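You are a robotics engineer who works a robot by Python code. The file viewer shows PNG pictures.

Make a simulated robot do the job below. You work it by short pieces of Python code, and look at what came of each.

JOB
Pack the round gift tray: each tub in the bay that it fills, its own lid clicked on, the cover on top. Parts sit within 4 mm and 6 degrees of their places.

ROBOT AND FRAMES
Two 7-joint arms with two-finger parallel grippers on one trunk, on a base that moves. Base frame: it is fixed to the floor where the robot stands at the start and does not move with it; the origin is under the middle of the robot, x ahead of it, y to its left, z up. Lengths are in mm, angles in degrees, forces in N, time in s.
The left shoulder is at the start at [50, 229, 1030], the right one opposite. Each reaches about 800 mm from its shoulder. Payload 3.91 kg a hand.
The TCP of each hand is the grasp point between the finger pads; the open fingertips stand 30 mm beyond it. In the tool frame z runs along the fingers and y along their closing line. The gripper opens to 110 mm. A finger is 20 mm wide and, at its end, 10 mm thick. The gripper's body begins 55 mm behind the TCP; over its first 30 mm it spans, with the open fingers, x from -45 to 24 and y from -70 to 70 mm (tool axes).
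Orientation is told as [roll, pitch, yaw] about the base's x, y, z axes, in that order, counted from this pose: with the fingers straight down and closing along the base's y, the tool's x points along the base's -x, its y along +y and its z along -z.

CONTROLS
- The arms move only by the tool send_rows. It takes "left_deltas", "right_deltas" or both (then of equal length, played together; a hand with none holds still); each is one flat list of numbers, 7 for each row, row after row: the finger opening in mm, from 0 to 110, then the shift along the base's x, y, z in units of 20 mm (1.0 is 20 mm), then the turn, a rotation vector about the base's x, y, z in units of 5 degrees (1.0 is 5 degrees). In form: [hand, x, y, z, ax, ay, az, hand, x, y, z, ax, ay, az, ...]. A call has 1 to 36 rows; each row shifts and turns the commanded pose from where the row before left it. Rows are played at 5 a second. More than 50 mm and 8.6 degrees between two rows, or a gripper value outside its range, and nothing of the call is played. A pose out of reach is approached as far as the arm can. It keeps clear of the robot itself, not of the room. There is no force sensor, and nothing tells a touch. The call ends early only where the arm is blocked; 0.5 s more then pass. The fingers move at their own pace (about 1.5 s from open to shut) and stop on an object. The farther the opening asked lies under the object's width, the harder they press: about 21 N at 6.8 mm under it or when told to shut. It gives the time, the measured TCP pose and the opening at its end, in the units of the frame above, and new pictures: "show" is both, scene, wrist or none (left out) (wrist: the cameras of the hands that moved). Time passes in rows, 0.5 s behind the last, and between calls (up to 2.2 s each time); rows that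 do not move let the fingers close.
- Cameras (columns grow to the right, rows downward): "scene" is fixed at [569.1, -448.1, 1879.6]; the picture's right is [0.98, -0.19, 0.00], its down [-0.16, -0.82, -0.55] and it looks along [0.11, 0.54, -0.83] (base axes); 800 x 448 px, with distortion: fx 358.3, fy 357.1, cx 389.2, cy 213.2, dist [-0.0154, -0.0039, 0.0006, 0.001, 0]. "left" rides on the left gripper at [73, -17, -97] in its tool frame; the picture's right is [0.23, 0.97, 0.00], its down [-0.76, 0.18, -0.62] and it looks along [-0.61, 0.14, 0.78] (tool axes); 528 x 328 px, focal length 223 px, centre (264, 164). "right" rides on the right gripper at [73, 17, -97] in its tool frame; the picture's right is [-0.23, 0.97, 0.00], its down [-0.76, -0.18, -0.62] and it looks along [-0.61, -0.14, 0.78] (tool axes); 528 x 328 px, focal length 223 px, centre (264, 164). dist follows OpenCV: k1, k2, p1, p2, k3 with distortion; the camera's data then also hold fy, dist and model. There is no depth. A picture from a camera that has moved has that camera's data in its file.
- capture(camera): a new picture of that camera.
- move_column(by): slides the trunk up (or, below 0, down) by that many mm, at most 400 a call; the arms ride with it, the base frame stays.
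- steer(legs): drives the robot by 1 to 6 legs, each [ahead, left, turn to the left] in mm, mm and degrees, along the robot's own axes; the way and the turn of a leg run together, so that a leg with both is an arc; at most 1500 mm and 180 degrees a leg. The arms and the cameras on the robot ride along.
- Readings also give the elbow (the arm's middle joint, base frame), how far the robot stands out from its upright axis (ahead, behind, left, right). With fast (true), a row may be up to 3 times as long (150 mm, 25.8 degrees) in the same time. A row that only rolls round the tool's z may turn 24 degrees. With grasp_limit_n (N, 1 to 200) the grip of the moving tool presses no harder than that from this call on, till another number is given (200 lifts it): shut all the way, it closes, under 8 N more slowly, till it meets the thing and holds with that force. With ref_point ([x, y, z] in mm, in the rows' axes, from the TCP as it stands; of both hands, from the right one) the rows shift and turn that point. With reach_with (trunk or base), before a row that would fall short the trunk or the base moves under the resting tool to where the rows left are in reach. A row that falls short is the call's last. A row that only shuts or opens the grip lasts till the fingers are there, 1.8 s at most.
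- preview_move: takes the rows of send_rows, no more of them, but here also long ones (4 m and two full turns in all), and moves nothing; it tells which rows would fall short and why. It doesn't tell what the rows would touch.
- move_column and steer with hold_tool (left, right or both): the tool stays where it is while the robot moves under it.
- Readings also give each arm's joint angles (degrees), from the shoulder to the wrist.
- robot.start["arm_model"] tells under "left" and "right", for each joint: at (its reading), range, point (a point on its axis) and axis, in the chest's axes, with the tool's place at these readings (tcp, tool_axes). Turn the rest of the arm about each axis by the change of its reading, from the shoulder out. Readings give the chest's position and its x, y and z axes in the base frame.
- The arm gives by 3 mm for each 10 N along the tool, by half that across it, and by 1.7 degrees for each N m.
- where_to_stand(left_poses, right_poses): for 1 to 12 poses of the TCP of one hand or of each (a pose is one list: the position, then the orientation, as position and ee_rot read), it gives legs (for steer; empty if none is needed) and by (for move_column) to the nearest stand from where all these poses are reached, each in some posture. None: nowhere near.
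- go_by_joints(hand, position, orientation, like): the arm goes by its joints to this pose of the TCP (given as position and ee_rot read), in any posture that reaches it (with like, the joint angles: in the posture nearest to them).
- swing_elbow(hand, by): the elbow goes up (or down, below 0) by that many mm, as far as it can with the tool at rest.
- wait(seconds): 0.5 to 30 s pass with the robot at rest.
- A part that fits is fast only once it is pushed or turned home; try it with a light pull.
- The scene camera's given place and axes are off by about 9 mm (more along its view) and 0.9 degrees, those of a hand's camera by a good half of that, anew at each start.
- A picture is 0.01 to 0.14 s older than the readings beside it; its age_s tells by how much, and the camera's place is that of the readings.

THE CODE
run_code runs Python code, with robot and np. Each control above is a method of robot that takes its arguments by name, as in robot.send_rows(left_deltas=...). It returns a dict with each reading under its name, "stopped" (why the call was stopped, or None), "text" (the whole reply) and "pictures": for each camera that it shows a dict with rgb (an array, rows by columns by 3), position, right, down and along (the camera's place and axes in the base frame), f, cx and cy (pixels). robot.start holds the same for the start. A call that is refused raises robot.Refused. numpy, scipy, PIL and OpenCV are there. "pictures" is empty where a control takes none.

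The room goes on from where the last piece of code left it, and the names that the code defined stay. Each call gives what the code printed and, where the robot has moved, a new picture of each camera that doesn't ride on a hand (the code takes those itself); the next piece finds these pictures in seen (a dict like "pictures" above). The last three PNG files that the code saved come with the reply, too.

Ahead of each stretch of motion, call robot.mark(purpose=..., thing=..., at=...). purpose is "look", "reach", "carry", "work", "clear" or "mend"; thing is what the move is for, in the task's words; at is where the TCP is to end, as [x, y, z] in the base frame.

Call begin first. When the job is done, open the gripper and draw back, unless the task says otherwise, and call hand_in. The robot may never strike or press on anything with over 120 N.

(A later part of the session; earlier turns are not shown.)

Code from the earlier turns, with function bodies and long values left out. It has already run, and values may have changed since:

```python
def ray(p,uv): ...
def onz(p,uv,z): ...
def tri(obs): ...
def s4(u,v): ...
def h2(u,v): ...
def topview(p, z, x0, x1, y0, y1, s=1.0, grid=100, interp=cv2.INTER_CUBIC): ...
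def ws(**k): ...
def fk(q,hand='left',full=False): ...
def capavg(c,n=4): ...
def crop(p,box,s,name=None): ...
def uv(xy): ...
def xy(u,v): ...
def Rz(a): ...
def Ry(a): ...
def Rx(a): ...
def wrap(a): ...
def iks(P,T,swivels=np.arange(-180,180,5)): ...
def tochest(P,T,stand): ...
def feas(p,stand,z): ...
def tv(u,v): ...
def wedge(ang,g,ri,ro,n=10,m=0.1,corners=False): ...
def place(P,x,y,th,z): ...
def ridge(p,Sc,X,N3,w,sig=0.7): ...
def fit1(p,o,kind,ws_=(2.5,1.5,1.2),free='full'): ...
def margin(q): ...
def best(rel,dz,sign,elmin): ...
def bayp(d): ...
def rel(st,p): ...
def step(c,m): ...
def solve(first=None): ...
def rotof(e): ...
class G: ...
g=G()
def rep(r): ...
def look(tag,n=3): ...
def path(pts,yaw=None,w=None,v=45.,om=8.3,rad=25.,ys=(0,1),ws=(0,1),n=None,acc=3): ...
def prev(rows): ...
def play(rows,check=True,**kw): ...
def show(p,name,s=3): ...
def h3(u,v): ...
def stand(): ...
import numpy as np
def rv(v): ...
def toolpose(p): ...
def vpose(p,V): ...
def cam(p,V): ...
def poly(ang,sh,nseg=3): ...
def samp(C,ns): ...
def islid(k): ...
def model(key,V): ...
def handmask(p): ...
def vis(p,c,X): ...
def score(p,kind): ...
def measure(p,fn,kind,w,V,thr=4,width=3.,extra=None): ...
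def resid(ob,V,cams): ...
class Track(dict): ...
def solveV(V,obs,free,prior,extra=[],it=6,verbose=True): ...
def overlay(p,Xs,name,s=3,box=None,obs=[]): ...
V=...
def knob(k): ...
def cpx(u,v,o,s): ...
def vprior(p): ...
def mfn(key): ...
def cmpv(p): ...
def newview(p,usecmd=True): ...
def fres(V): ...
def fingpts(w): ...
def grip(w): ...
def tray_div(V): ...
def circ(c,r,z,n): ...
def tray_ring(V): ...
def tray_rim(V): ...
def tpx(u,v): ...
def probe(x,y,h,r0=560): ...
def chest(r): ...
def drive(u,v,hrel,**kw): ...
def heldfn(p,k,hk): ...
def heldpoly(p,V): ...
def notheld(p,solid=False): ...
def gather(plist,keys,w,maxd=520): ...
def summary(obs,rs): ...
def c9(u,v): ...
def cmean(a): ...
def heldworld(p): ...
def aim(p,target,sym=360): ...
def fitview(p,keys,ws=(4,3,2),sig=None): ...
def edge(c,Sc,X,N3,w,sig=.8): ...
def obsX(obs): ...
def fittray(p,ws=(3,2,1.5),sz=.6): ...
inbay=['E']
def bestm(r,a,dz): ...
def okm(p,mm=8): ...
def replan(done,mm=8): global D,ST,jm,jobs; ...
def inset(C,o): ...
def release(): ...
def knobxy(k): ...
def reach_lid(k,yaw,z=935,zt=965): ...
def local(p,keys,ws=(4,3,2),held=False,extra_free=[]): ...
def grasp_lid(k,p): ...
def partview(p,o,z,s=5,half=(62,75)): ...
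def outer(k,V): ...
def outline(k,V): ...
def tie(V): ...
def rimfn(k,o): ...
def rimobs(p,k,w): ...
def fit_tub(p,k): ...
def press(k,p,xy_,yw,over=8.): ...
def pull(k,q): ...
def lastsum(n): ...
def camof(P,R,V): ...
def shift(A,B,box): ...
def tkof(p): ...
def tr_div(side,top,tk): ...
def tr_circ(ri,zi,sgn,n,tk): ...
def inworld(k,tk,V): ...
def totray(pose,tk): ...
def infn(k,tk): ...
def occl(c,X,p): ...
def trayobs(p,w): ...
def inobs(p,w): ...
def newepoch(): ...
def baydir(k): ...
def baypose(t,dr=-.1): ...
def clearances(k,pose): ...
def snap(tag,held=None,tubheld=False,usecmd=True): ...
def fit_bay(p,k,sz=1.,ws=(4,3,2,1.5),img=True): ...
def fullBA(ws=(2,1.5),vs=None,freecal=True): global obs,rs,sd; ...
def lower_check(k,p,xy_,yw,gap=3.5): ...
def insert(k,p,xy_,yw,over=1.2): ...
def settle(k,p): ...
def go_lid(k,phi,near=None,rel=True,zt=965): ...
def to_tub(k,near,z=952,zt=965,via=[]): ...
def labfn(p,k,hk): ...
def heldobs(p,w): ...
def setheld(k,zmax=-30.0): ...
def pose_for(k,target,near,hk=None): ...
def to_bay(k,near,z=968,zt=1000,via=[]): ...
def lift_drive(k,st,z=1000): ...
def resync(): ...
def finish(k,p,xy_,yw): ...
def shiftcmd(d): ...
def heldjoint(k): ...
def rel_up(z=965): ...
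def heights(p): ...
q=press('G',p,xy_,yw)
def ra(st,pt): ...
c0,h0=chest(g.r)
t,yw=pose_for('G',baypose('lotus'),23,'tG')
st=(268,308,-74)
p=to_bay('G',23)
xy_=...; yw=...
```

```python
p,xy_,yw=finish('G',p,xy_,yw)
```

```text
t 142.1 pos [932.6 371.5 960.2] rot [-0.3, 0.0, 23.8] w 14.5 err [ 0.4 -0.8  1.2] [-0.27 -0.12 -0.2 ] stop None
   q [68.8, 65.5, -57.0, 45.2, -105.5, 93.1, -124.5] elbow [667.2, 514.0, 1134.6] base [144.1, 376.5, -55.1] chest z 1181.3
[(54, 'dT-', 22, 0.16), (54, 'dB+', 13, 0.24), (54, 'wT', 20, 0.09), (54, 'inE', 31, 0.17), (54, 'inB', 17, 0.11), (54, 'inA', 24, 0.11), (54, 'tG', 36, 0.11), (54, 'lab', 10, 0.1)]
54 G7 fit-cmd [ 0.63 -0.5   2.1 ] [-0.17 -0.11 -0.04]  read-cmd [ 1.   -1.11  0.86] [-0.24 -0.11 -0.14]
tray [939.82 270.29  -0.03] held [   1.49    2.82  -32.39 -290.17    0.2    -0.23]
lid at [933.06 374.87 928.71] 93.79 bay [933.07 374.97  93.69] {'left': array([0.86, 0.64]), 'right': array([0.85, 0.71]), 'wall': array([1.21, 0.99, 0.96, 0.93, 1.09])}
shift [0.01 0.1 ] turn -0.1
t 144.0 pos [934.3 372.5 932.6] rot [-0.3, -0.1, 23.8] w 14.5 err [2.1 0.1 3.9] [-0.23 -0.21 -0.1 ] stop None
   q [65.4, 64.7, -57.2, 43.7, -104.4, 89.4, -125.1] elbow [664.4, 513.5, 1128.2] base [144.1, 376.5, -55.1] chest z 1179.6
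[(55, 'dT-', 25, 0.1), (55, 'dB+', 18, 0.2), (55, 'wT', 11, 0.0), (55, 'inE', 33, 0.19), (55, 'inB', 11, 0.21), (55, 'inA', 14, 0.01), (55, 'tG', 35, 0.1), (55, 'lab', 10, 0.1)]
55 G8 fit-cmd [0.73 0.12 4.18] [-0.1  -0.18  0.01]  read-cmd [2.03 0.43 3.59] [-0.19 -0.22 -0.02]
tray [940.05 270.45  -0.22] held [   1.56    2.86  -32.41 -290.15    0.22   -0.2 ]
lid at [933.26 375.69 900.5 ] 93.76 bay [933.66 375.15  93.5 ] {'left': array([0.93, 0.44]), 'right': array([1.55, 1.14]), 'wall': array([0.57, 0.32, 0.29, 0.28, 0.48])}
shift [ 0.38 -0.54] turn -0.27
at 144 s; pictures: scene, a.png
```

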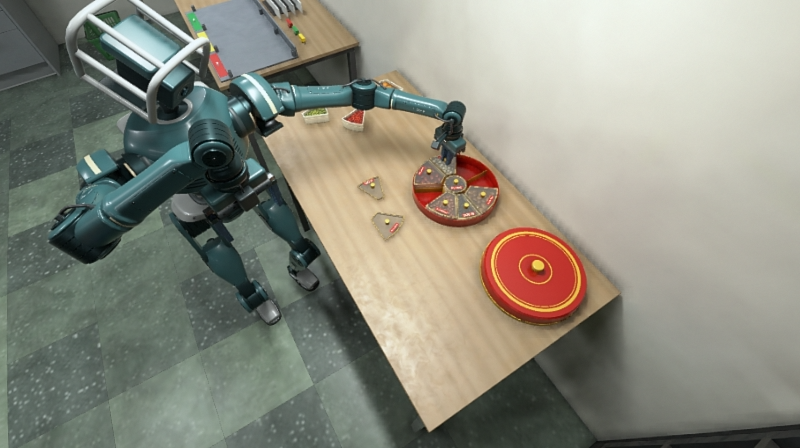

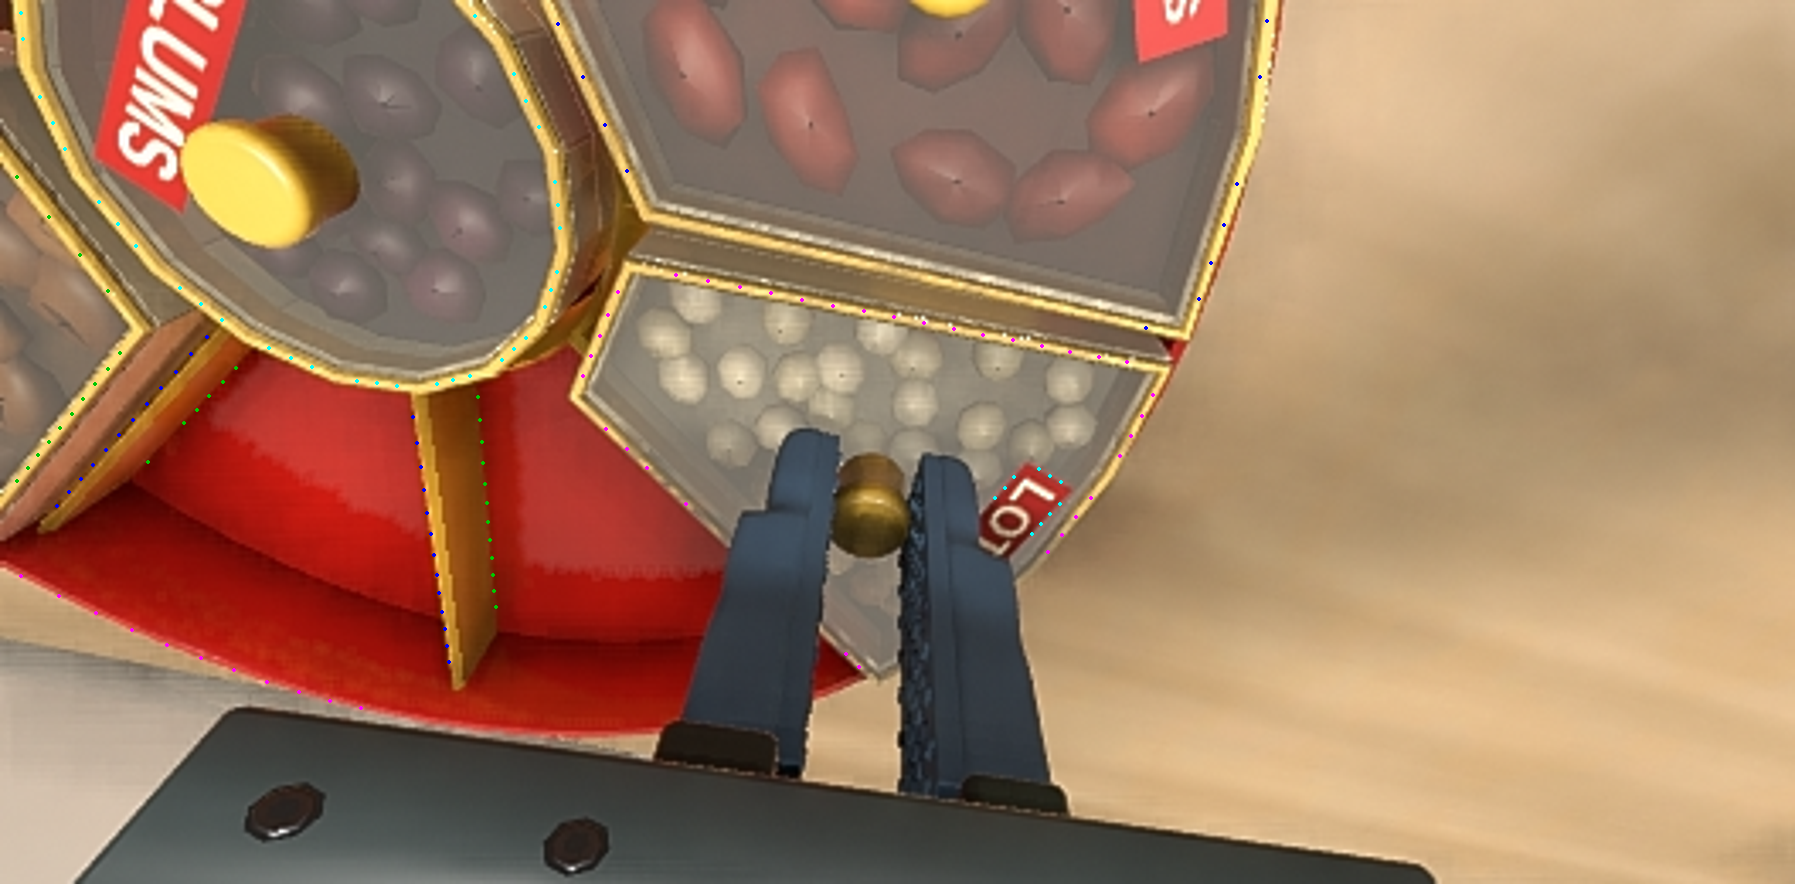

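```python
settle('G',p); print(inbay)
p=go_lid('D',120)
```

```text
['E', 'B', 'A', 'C', 'H', 'G']
t 144.7 pos [933.7 371.6 929.7] rot [-0.1, 0.3, 23.9] w 31.9 err [ 1.5 -0.8  1. ] [-0.21  0.23  0.  ] stop None
   q [65.7, 64.1, -57.3, 42.7, -104.4, 89.6, -125.6] elbow [665.9, 509.6, 1129.6] base [144.1, 376.5, -55.1] chest z 1179.4
t 147.4 pos [681.9 177.8 934.7] rot [0.1, -0.1, 73.5] w 32.5 err [ 0.3 -1.5 -0.3] [ 0.12  0.07 -0.36] stop None
   q [61.4, 57.2, -61.3, 97.1, -104.5, 95.8, -16.4] elbow [660.1, 476.4, 1102.3] base [144.1, 376.5, -55.1] chest z 1179.5
[(56, 'D', 39, 0.1), (56, 'F', 13, 0.1)]
56 D1 fit-cmd [0.97 0.12 1.02] [ 0.08 -0.   -0.2 ]  read-cmd [-0.01 -0.63  0.34] [ 0.14  0.08 -0.38]
D [684.66 176.89 -46.  ]
at 147 s; pictures: scene, a.png
```

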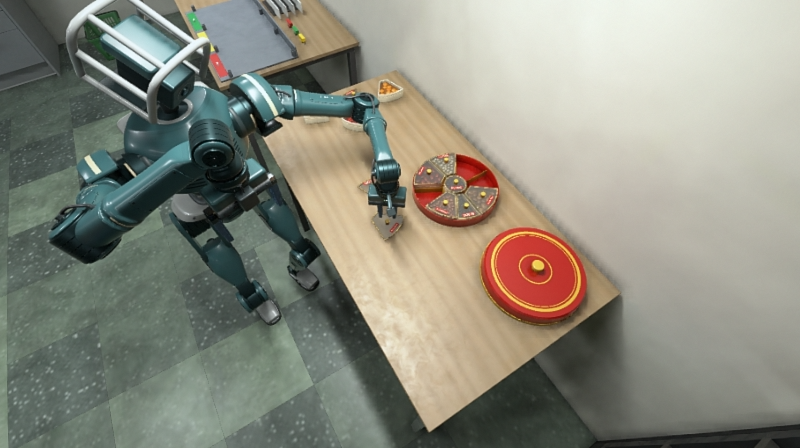

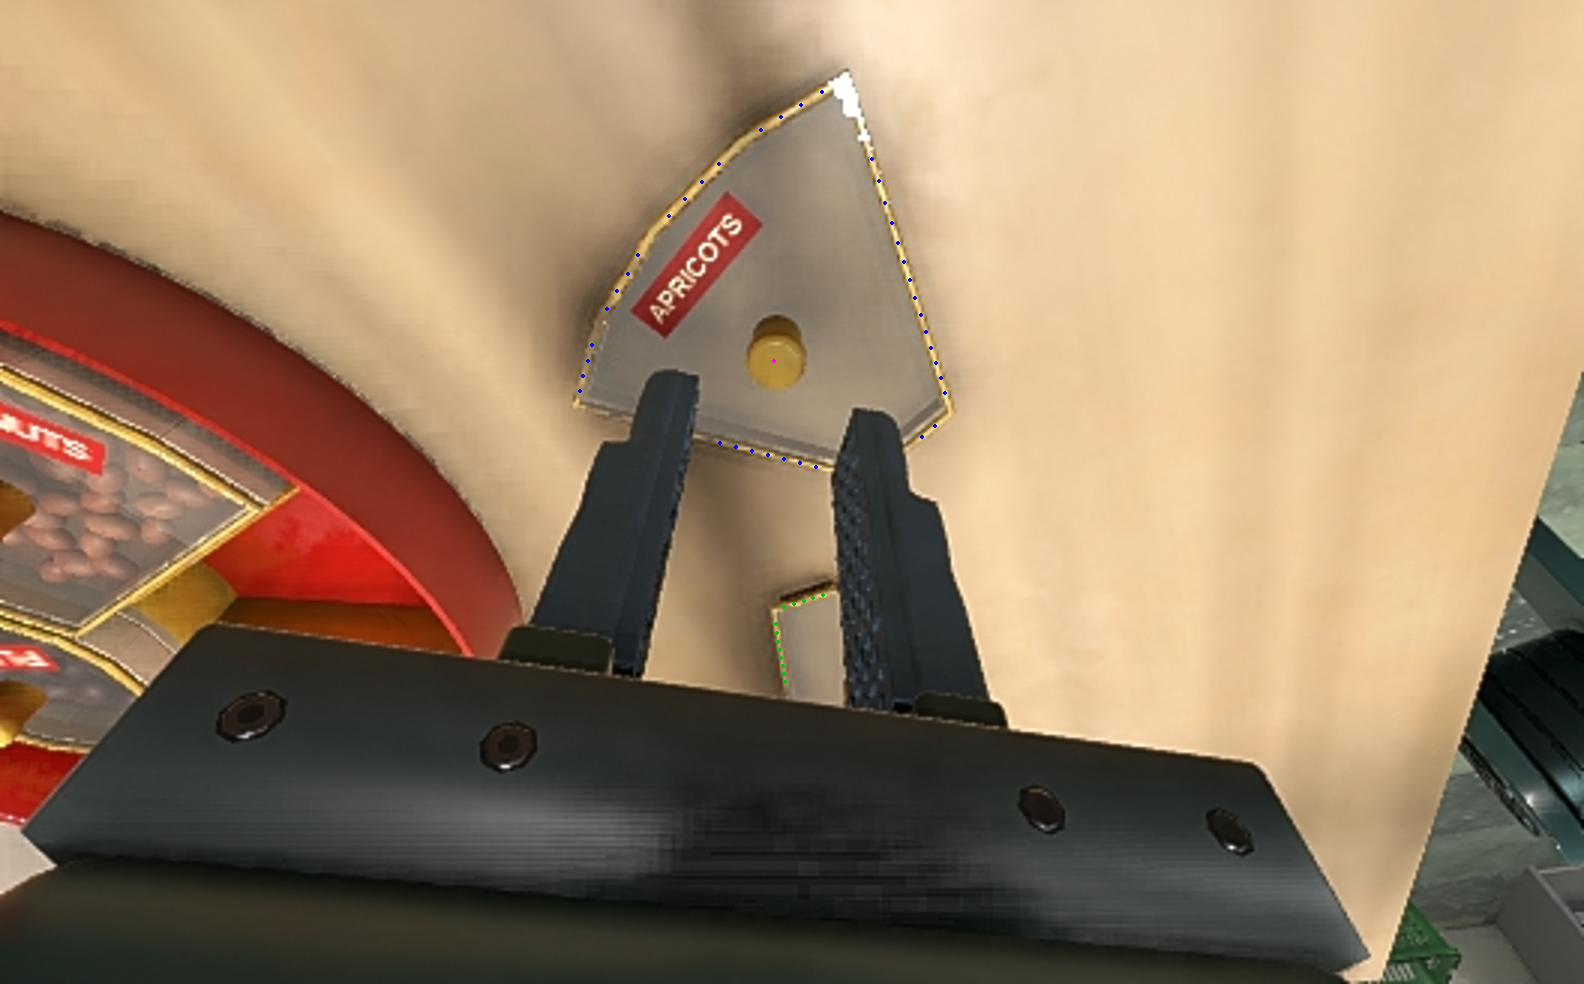

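```python
q,ob=grasp_lid('D',p); heldjoint('D')
```

```text
shift [-0.39 -0.  ]
t 149.3 pos [682.5 180.  888.3] rot [0.1, -0.1, 73.9] w 14.4 err [ 1.3  0.7 -1.7] [0.12 0.07 0.04] stop None
   q [57.0, 56.3, -63.2, 94.8, -107.6, 90.0, -17.0] elbow [662.2, 476.0, 1087.3] base [144.1, 376.5, -55.1] chest z 1179.5
[(57, 'hD', 38, 0.4), (57, 'lab', 30, 0.1)]
57 D2 fit-cmd [ 0.32  0.31 -0.41] [0.04 0.02 0.01]  read-cmd [ 0.81  0.77 -1.02] [0.12 0.06 0.04]
hD [  -3.01   -4.29  -30.21 -119.9     0.15   -0.01]
[(57, 'hD', 38, 0.1), (57, 'lab', 30, 0.08)]
hD [  -2.42   -3.77  -30.54 -120.08   -0.03    0.01] labx [0.81]
at 149 s; pictures: scene
```

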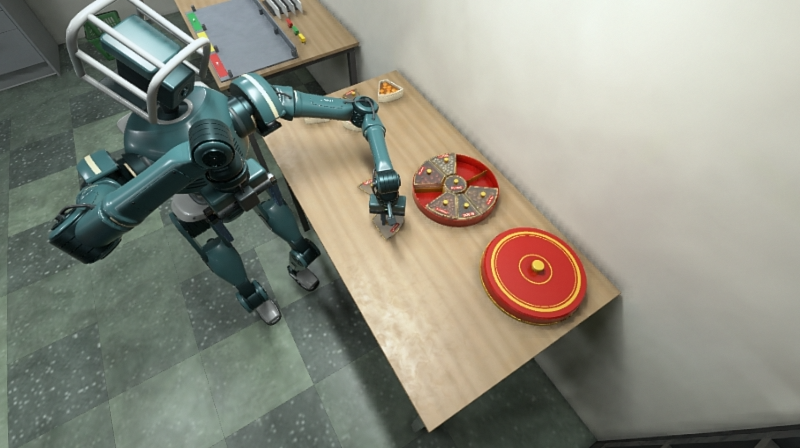

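```python
p,xy_,yw=to_tub('D',41,zt=968)
if p is not None:
    heldjoint('D'); xy_,yw=aim(p,V['kumquat'])
```

```text
t 153.5 pos [809.5 843.8 952.5] rot [0.0, -0.1, 41.3] w 14.4 err [-0.4 -0.1  0.5] [ 0.07 -0.08 -0.17] stop None
   q [72.4, 113.1, -104.2, 40.7, -61.8, 76.2, -160.6] elbow [544.4, 717.1, 1207.4] base [144.1, 376.5, -55.1] chest z 1179.1
[(58, 'I', 23, 0.11), (58, 'kumquat', 9, 0.09), (58, 'hD', 39, 0.1), (58, 'lab', 30, 0.1)]
58 D3 fit-cmd [1.35 1.03 0.34] [ 0.07 -0.03 -0.1 ]  read-cmd [-0.79  1.15  1.07] [ 0.09 -0.05 -0.15]
kumquat [811.15 842.31 -78.64]
[(58, 'I', 23, 0.1), (58, 'kumquat', 9, 0.1), (58, 'hD', 39, 0.1), (58, 'lab', 30, 0.1), (58, 'kumquatout', 20, 0.1), (58, 'kumquatin', 11, 0.1)]
58 D3 fit-cmd [1.29 1.25 0.46] [ 0.04 -0.08 -0.06]  read-cmd [-0.79  1.15  1.07] [ 0.09 -0.05 -0.15]
[811.48 842.56 -78.49] [0.39 0.41 0.2 ] [  -2.53   -3.77  -30.32 -120.06   -0.      0.1 ] [0.26 3.35]
shift [-0.36  1.86] turn 0.16
[(57, 'hD', 38, 0.12), (57, 'lab', 30, 0.07), (58, 'hD', 39, 0.14), (58, 'lab', 30, 0.09)]
hD [  -2.52   -3.81  -30.4  -120.07   -0.01    0.11] labx [0.75]
shift [-0.4   1.88] turn 0.17
at 154 s; pictures: scene, a.png
```

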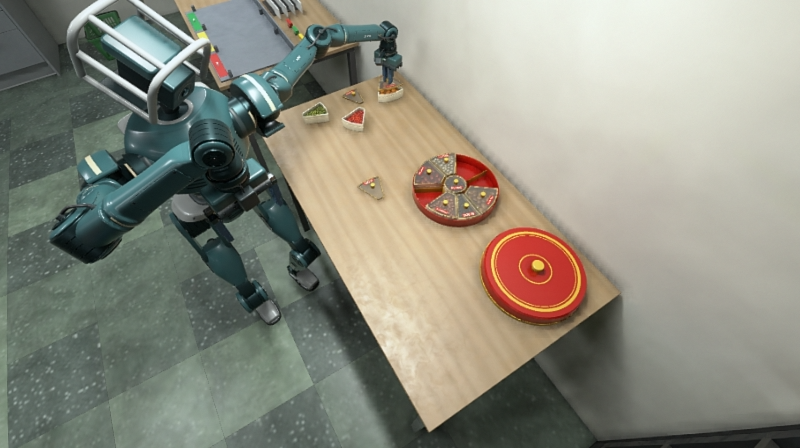

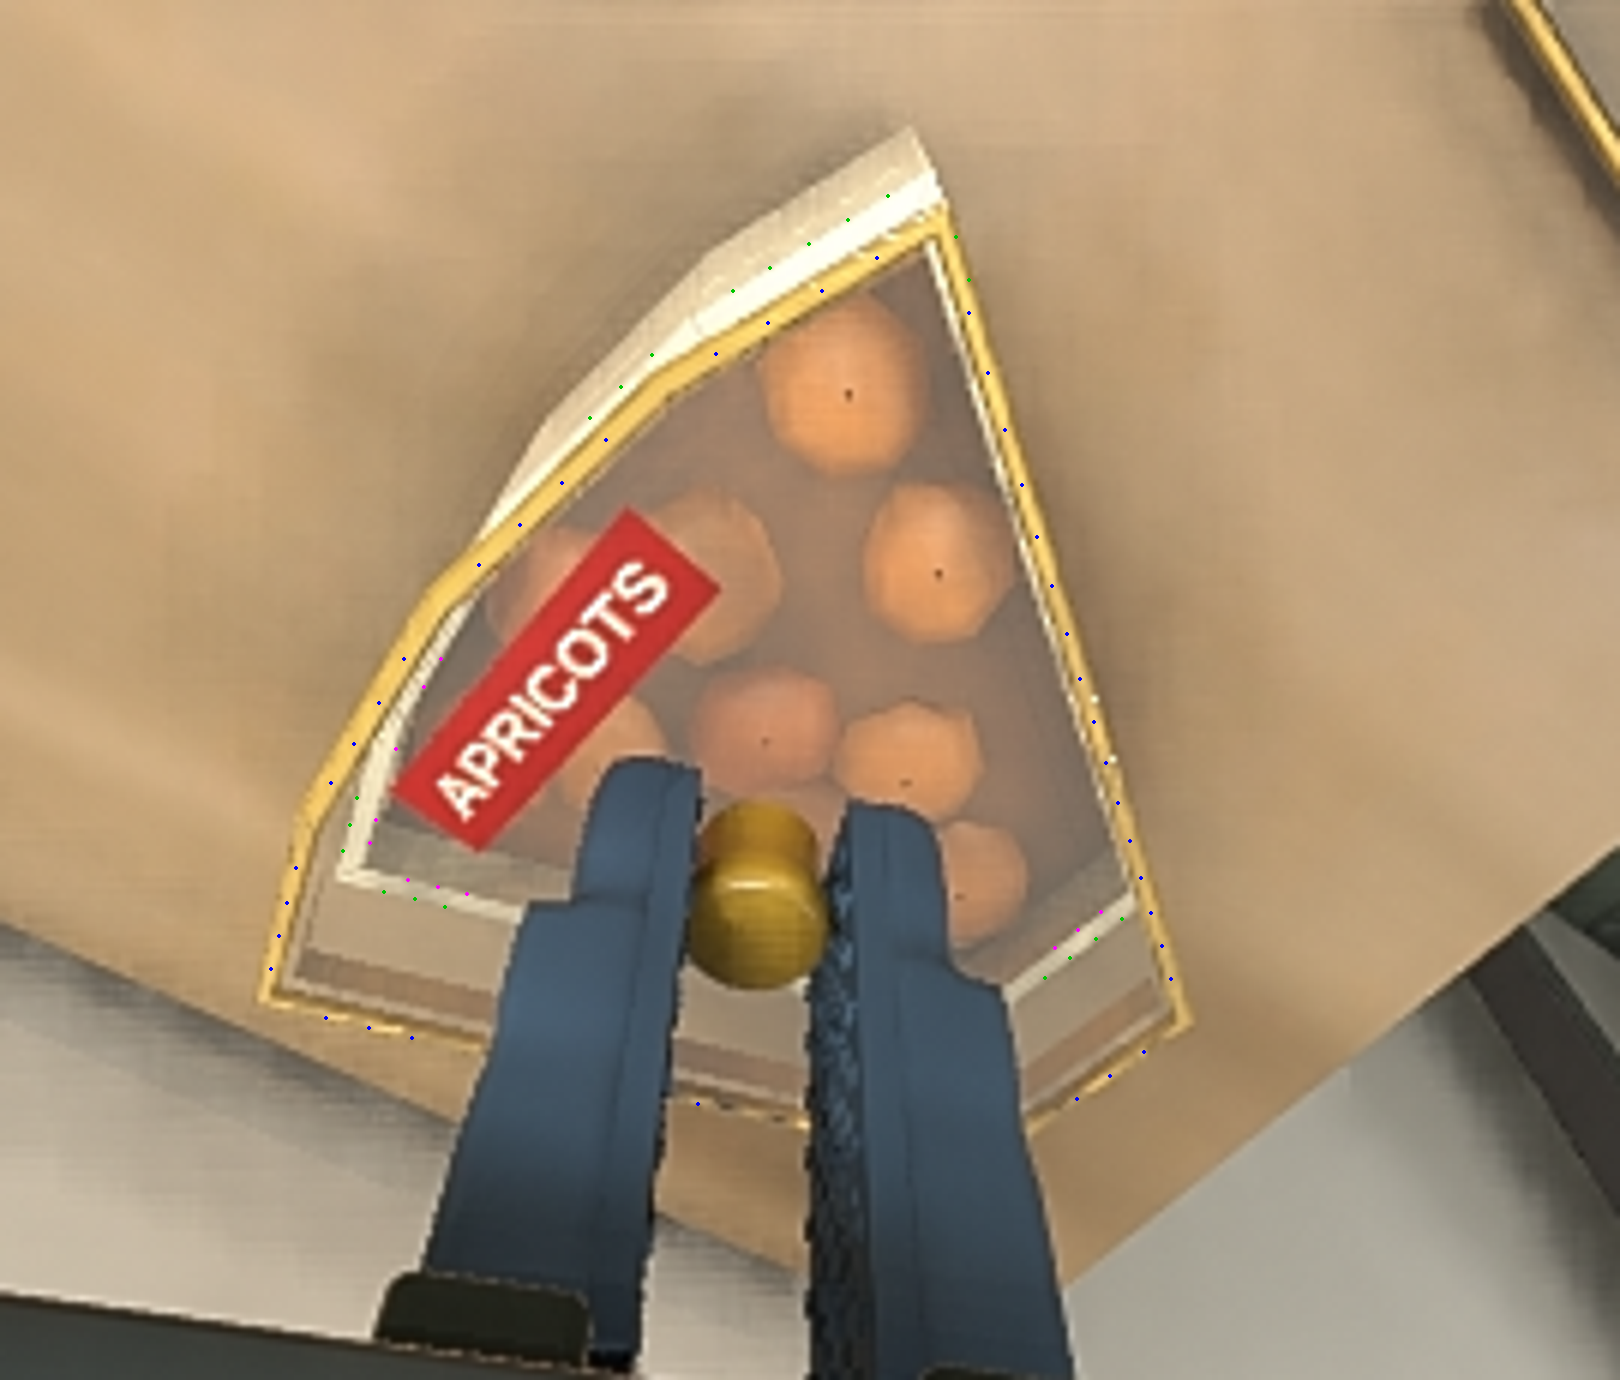

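```python
q=press('D',p,xy_,yw)
```

```text
t 155.4 pos [809.4 847.8 924.6] rot [-0.1, -0.4, 41.5] w 14.4 err [-0.1  2.   7.7] [ 0.19 -0.37 -0.14] stop None
   q [78.0, 111.1, -113.2, 38.3, -59.4, 72.7, -162.0] elbow [548.8, 715.1, 1190.5] base [144.1, 376.6, -55.1] chest z 1179.0
[(59, 'I', 19, 0.11)]
59 D4 fit-cmd [1.17 1.53 7.2 ] [ 0.35 -0.46  0.04]  read-cmd [-0.1   1.41  8.18] [ 0.3  -0.39 -0.14]
lid at [811.57 843.01 893.71] -78.39 tub was [811.48 842.56 -78.49]
at 155 s; pictures: scene, a.png
```

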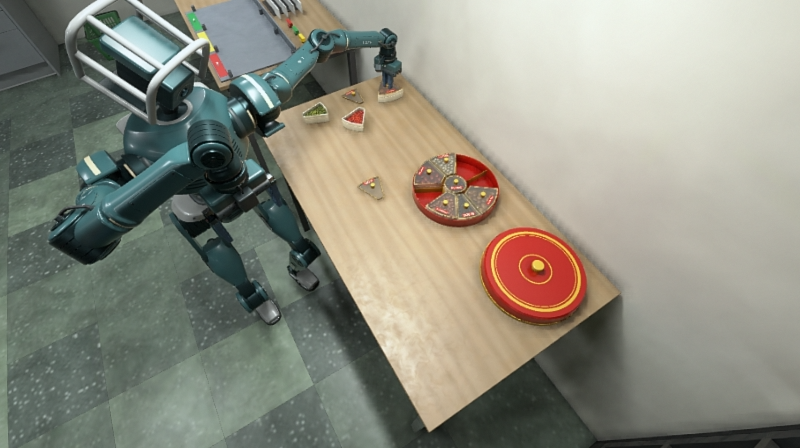

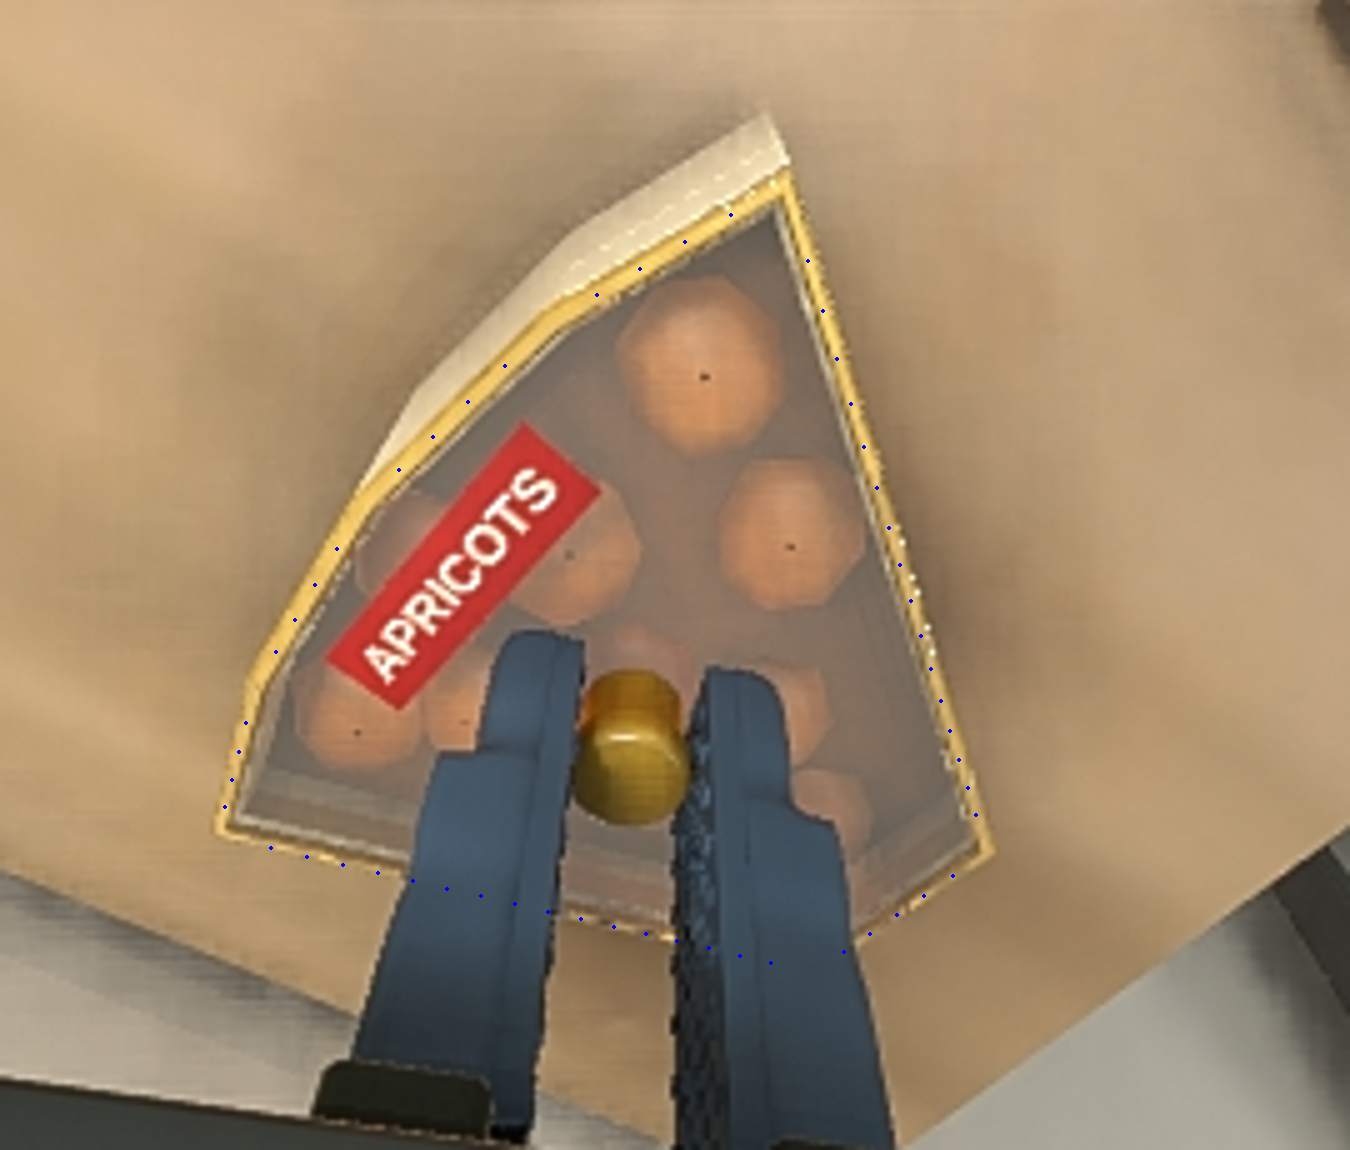

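```python
p=pull('D',q)
```

```text
t 156.7 pos [807.7 846.3 954.7] rot [0.2, -0.1, 41.3] w 14.4 err [-1.8  0.5 -0.3] [ 0.22  0.06 -0.34] stop None
   q [71.3, 113.2, -103.7, 40.8, -61.2, 76.2, -160.7] elbow [544.0, 718.7, 1206.6] base [144.1, 376.5, -55.1] chest z 1178.7
held now [  -2.6    -3.78  -30.15 -120.19    0.05    0.12] was [  -2.52   -3.81  -30.4  -120.07   -0.01    0.11]
at 157 s; pictures: scene, a.png
```

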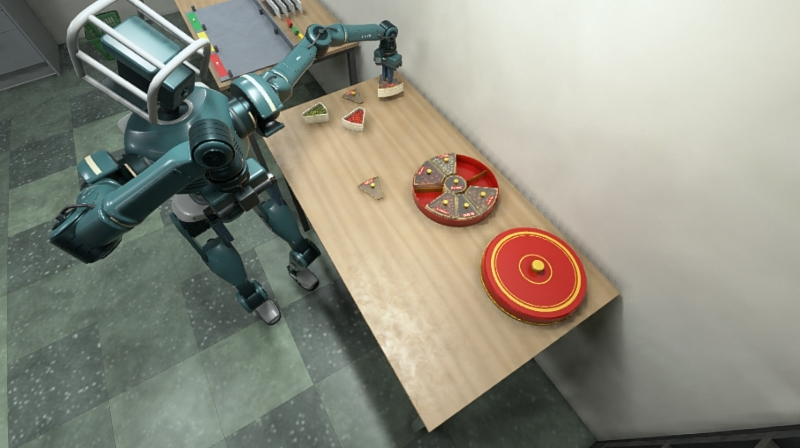

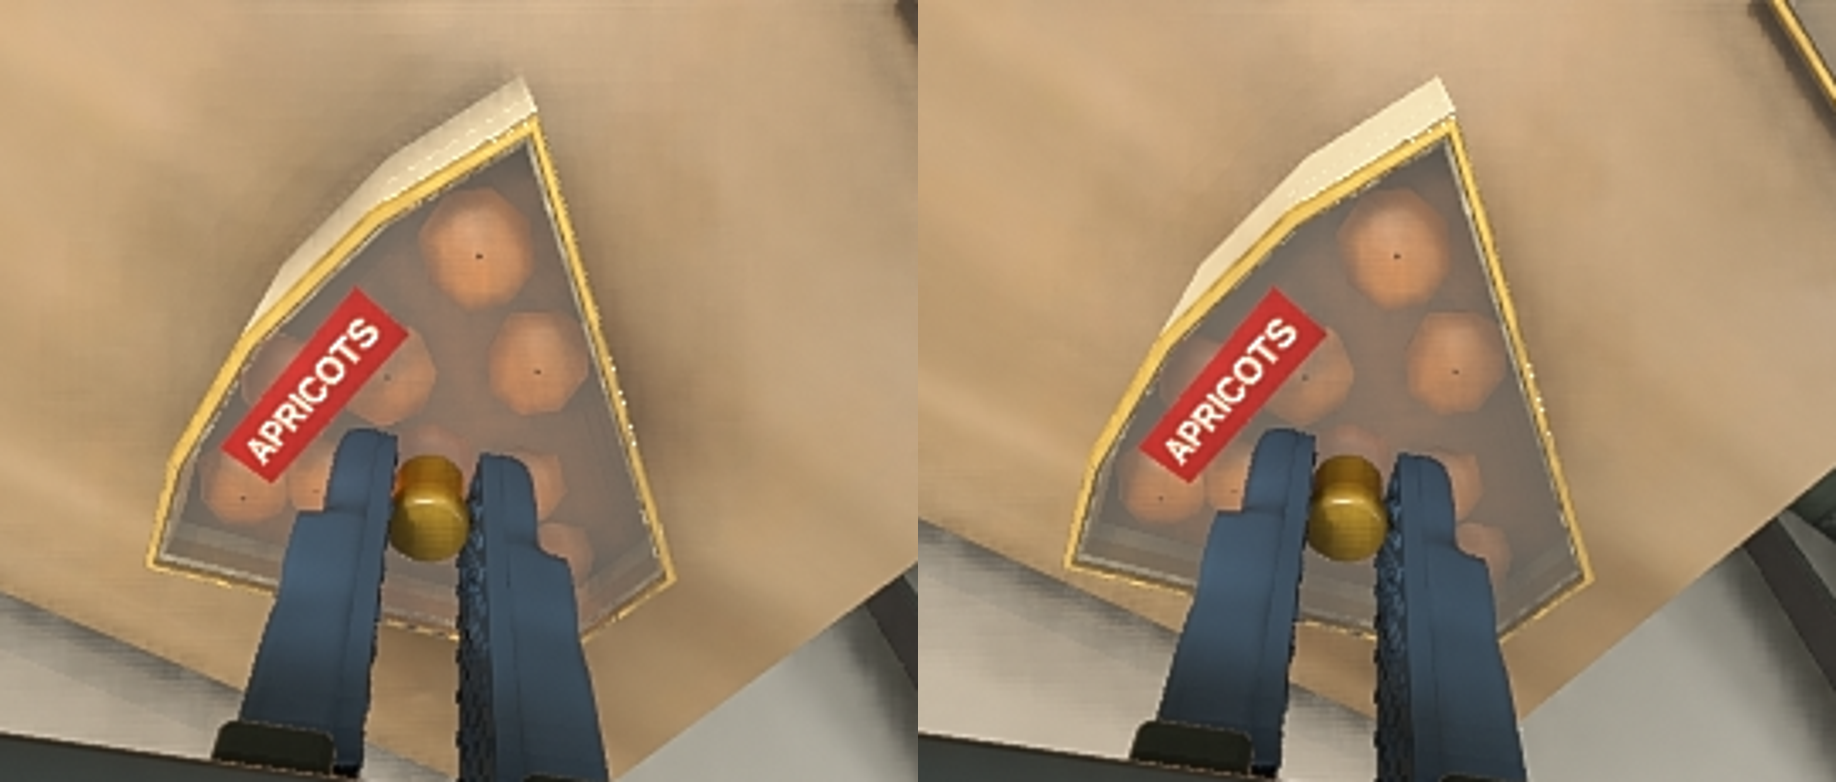

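```python
setheld('D',-29.8)
t,yw=pose_for('D',baypose('kumquat'),167,'tD'); print(t,yw,uv(t))
for st in [(264,90,-70),(268,90,-74),(268,120,-74),(268,60,-74),(272,130,-78),(264,60,-70)]:
    print(st,'bay',ra(st,t),'I',ra(st,knobxy('I')),'F',ra(st,knobxy('F')),'green',ra(st,V['green']),'goji',ra(st,V['goji']))
print(V['I'],V['F'],V['green'],V['goji'],baypose('green'),baypose('goji'))
replan(inbay+['D'],9)
```

```text
tD [  -2.61   -3.78  -30.13 -120.18    0.03    0.16]
[1008.5974649  343.697257 ] 166.87498447545124 [1065.39325237  -18.27206817]
(264, 90, -70) bay (586, 56) I (626, 118) F (241, 64) green (479, 132) goji (459, 111)
(268, 90, -74) bay (577, 62) I (635, 123) F (234, 72) green (490, 137) goji (465, 117)
(268, 120, -74) bay (584, 59) I (612, 122) F (237, 65) green (464, 136) goji (445, 115)
(268, 60, -74) bay (571, 65) I (658, 125) F (235, 79) green (517, 139) goji (487, 120)
(272, 130, -78) bay (578, 63) I (614, 126) F (232, 70) green (467, 141) goji (446, 120)
(264, 60, -70) bay (580, 59) I (649, 120) F (240, 71) green (505, 134) goji (479, 114)
[659.64986566 865.6303535  120.28854479] [658.2291069  343.44647833 111.65989922] [494.86519468 755.8412024   18.07627224] [ 646.98121973  684.0898045  -123.46073766] [836.74874355 252.22091337 190.00514095] [1044.91301998  273.35773235    1.59064334]
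cost 1714.1412963867188
(('I','green'),(([256,150,-40]),([558,72])),(([256,150,-40]),([376,82])),(([256,150,-40]),([552,2])))
(('F','goji'),(([256,150,-40]),([352,7])),(([256,150,-40]),([420,58])),(([272,-90,-85]),([568,87])))
('cover',([272,-90,-85]))
at 157 s; pictures: none, as the robot has not moved
```

```python
lift_drive('D',(268,100,-74))
p=to_bay('D',167)
if p is not None: xy_,yw=fit_bay(p,'D',ws=(5,4,3,2,1.5))
```

```text
t 157.6 pos [ 810.2  847.  1000.7] rot [0.2, -0.1, 41.3] w 14.4 err [0.7 1.2 0.7] [ 0.22  0.06 -0.34] stop None
   q [64.4, 115.1, -93.4, 40.9, -62.7, 81.2, -160.5] elbow [540.4, 719.8, 1227.0] base [144.1, 376.5, -55.1] chest z 1178.7
leg [197.4 -53.9   0.7] max u on the way 268
t 159.7 pos [ 872.2  665.  1000.3] rot [0.1, -0.2, 42.1] w 14.4 err [ 0.4 -0.8  1. ] [ 0.21 -0.08 -0.29] stop None
   q [64.4, 115.1, -93.5, 40.9, -62.7, 81.2, -160.5] elbow [605.2, 535.9, 1227.3] base [215.0, 188.2, -54.0] chest z 1178.0
   stand [267. 104.] -73.91 stands out [485.0, 295.0, 859.0, 343.0]
resync [0.22 0.1  0.36]
t 163.9 pos [1009.9  343.8  967.5] rot [-0.1, 0.2, 166.3] w 14.4 err [ 1.3  0.1 -0.5] [ 0.05 -0.22 -0.57] stop None
   q [49.8, 77.8, -35.7, 42.8, -106.2, 94.0, 1.0] elbow [716.8, 401.1, 1139.1] base [215.1, 187.8, -54.0] chest z 1178.5
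[(61, 'dT-', 24, 0.21), (61, 'wT', 9, 0.49), (61, 'inE', 30, 0.1), (61, 'inB', 5, 0.18), (61, 'inA', 53, 0.09), (61, 'inC', 52, 0.18), (61, 'inH', 48, 0.14), (61, 'inG', 8, 0.13), (61, 'tD', 39, 0.21), (61, 'lab', 30, 0.1)]
61 D6 fit-cmd [-0.01 -0.16 -1.66] [ 0.06 -0.07 -0.21]  read-cmd [ 0.57 -0.18 -0.02] [ 0.07 -0.18 -0.56]
tray [940.72 270.7    0.05] held [  -2.6    -3.76  -30.1  -120.27    0.01    0.2 ]
lid at [1012.02  346.62  936.25] 46.4 bay [1012.3   347.38   46.96] {'left': array([0.36, 1.38]), 'right': array([-0.16,  0.74]), 'wall': array([1.47, 1.43, 1.61, 1.75, 2.07])}
shift [0.32 0.73] turn 0.57
at 164 s; pictures: scene, a.png
```

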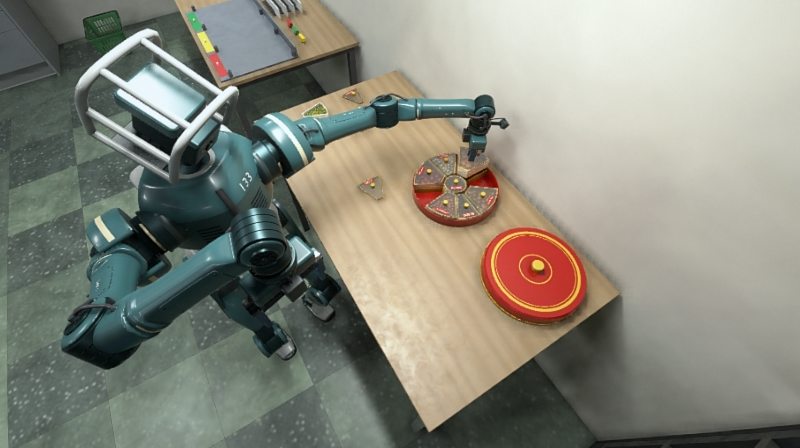

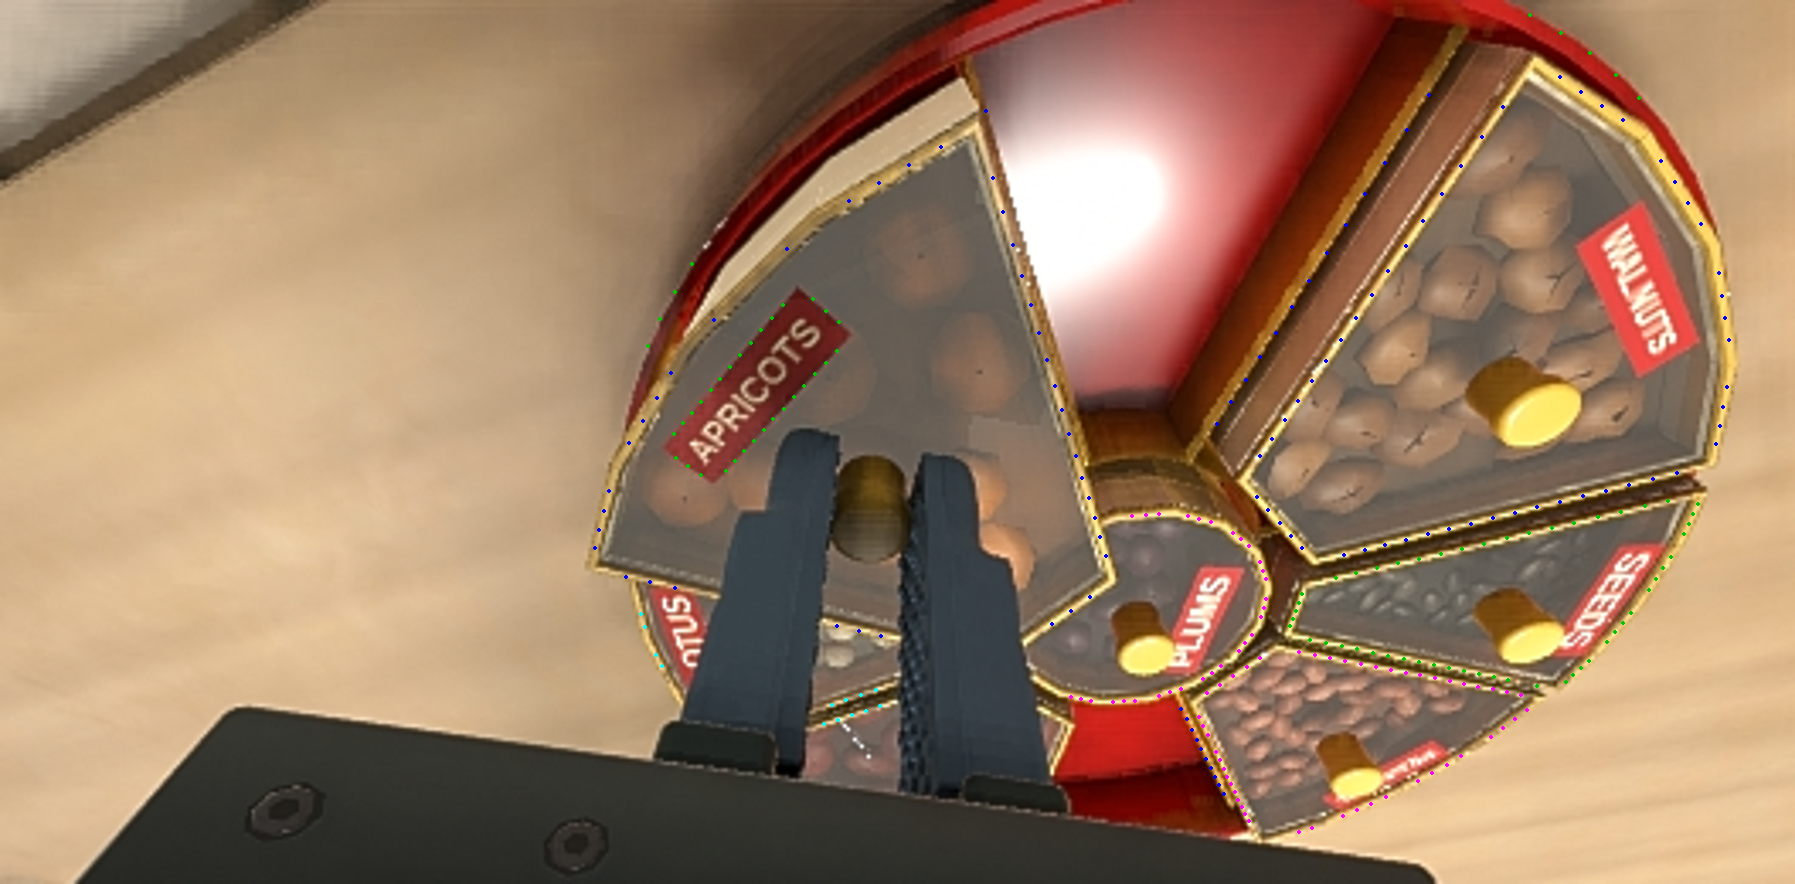

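```python
p,xy_,yw=finish('D',p,xy_,yw)
```

```text
t 164.9 pos [1010.1  345.   957.6] rot [0.0, 0.0, 167.1] w 14.4 err [ 1.2  0.6 -1. ] [ 0.    0.   -0.34] stop None
   q [48.2, 77.7, -35.8, 42.6, -105.2, 92.6, 1.8] elbow [714.0, 400.0, 1138.9] base [215.1, 187.8, -54.0] chest z 1178.5
[(62, 'dT-', 24, 0.2), (62, 'wT', 9, 0.4), (62, 'inE', 30, 0.1), (62, 'inB', 4, 0.19), (62, 'inA', 53, 0.09), (62, 'inC', 52, 0.15), (62, 'inH', 38, 0.12), (62, 'inG', 8, 0.08), (62, 'tD', 39, 0.2), (62, 'lab', 30, 0.1)]
62 D7 fit-cmd [-0.21 -0.35 -1.22] [ 0.01 -0.01 -0.12]  read-cmd [ 0.35 -0.45 -0.22] [ 0.01  0.   -0.31]
tray [941.02 270.91  -0.11] held [  -2.57   -3.78  -30.13 -120.26    0.01    0.25]
lid at [1012.05  347.2   927.27] 47.06 bay [1012.81  347.4    46.81] {'left': array([0.42, 0.05]), 'right': array([1.24, 0.76]), 'wall': array([1.7 , 1.51, 1.52, 1.49, 1.67])}
shift [0.74 0.21] turn -0.25
t 166.4 pos [1011.   343.1  931.2] rot [0.0, 0.0, 167.1] w 14.4 err [ 1.3 -1.5  1.4] [ 0.    0.   -0.09] stop None
   q [45.3, 76.2, -36.2, 40.6, -103.8, 88.9, 1.0] elbow [712.0, 396.2, 1128.4] base [215.1, 187.8, -54.0] chest z 1178.6
[(63, 'dT-', 16, 0.09), (63, 'wT', 9, 0.14), (63, 'inE', 27, 0.09), (63, 'inA', 39, 0.02), (63, 'inC', 44, 0.1), (63, 'inH', 30, 0.1), (63, 'inG', 5, 0.07), (63, 'tD', 41, 0.2), (63, 'lab', 30, 0.1)]
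63 D8 fit-cmd [ 0.32 -0.51  1.09] [ 0.03  0.04 -0.  ]  read-cmd [ 0.72 -1.44  1.75] [ 0.01  0.   -0.03]
tray [940.92 270.74  -0.17] held [  -2.58   -3.79  -30.15 -120.3     0.02    0.29]
lid at [1013.3   347.26  900.75] 46.9 bay [1012.79  347.15   46.75] {'left': array([1.44, 1.25]), 'right': array([0.97, 0.67]), 'wall': array([0.92, 0.55, 0.43, 0.31, 0.46])}
shift [-0.52 -0.11] turn -0.14
at 166 s; pictures: scene, a.png
```

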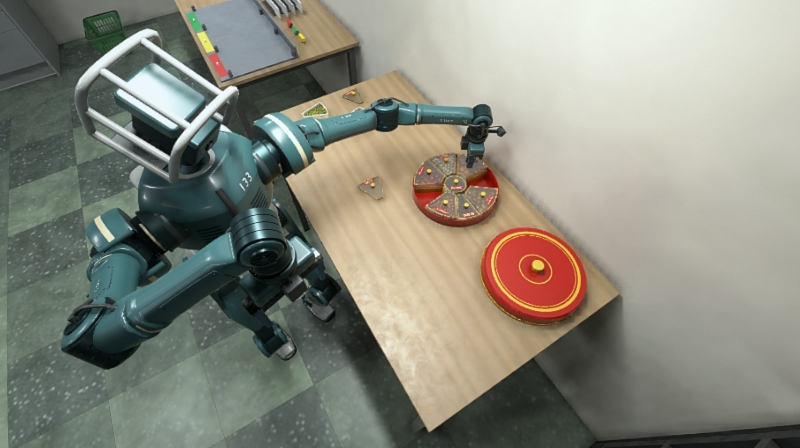

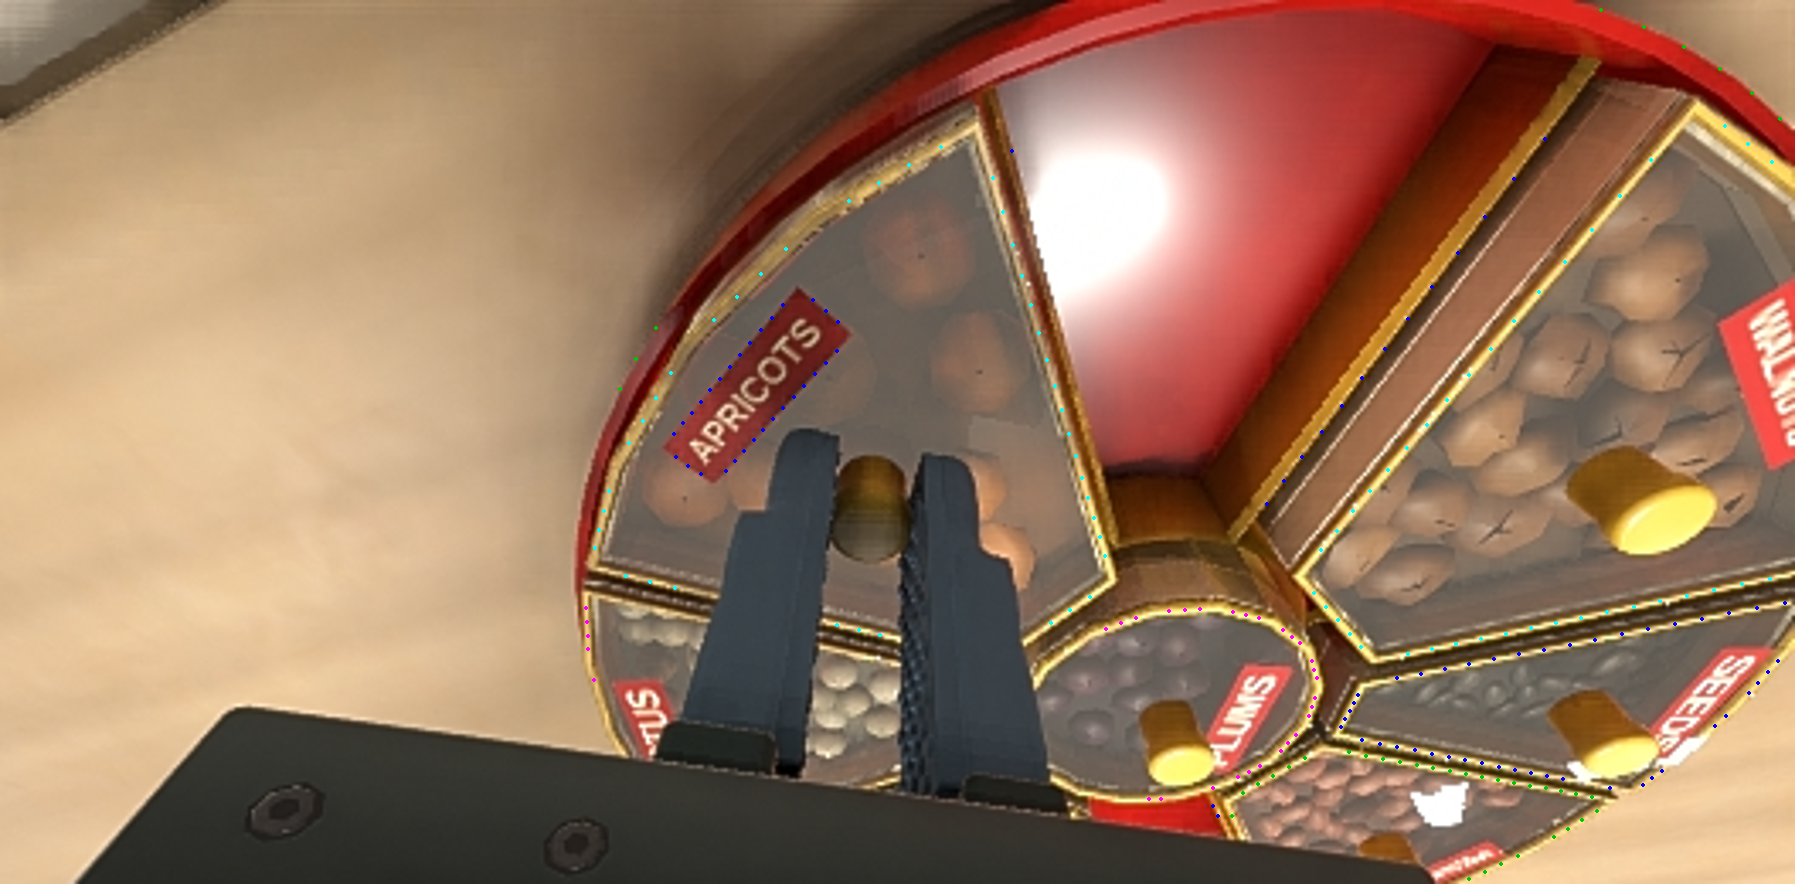

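```python
settle('D',p); print(inbay)
t=g.P[:2]+Rz(19.8)[:2,:2]@np.array([-55,0.])
robot.mark(purpose='clear',thing='apricot tub in its bay',at=[t[0],t[1],972])
ok=play(np.vstack([grip(32),path([[g.P[0],g.P[1],972],[*t,972]],w=32,v=22,rad=18,acc=2)])); newepoch()
if ok:
    k_=knobxy('I'); robot.mark(purpose='reach',thing='lid of the raisin tub',at=[k_[0],k_[1],890])
    drive(256,150,-40); resync()
    p=go_lid('I',170,near=290,rel=False)
```

```text
['E', 'B', 'A', 'C', 'H', 'G', 'D']
t 168.7 pos [959.9 326.9 970.4] rot [-0.1, 0.1, 167.1] w 31.6 err [ 2.   0.9 -1.6] [ 0.08 -0.12 -0.09] stop None
   q [32.5, 93.1, -40.1, 67.1, -84.7, 84.0, 16.3] elbow [689.7, 453.4, 1189.0] base [215.1, 187.8, -54.0] chest z 1178.5
leg [-44.9  17.6  33.9] max u on the way 266
t 171.0 pos [733.  757.5 970.3] rot [-0.1, 0.1, -159.2] w 31.6 err [-0.2  2.  -1.9] [ 0.13 -0.06 -0.1 ] stop None
   q [32.5, 93.0, -40.1, 67.1, -84.8, 84.0, 16.2] elbow [435.4, 715.5, 1191.3] base [187.7, 229.9, -20.3] chest z 1178.7
   stand [257.8 149.3] -40.21 stands out [485.0, 295.0, 771.0, 344.0]
resync [-0.6   0.16 -0.37]
t 174.0 pos [661.8 863.2 935.6] rot [-0.1, 0.1, -69.7] w 31.6 err [0.4 0.6 0.6] [0.06 0.13 0.01] stop None
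   q [24.5, 101.1, -59.0, 55.5, -60.8, 69.2, 83.0] elbow [417.8, 717.2, 1218.9] base [187.7, 229.9, -20.3] chest z 1178.7
[(64, 'I', 38, 0.09), (64, 'green', 21, 0.17)]
64 I1 fit-cmd [ 1.73 -0.85 -0.09] [0.   0.03 0.13]  read-cmd [ 0.88 -0.28  0.14] [0.07 0.05 0.05]
I [659.65 865.55 120.03]
at 174 s; pictures: scene, a.png
```

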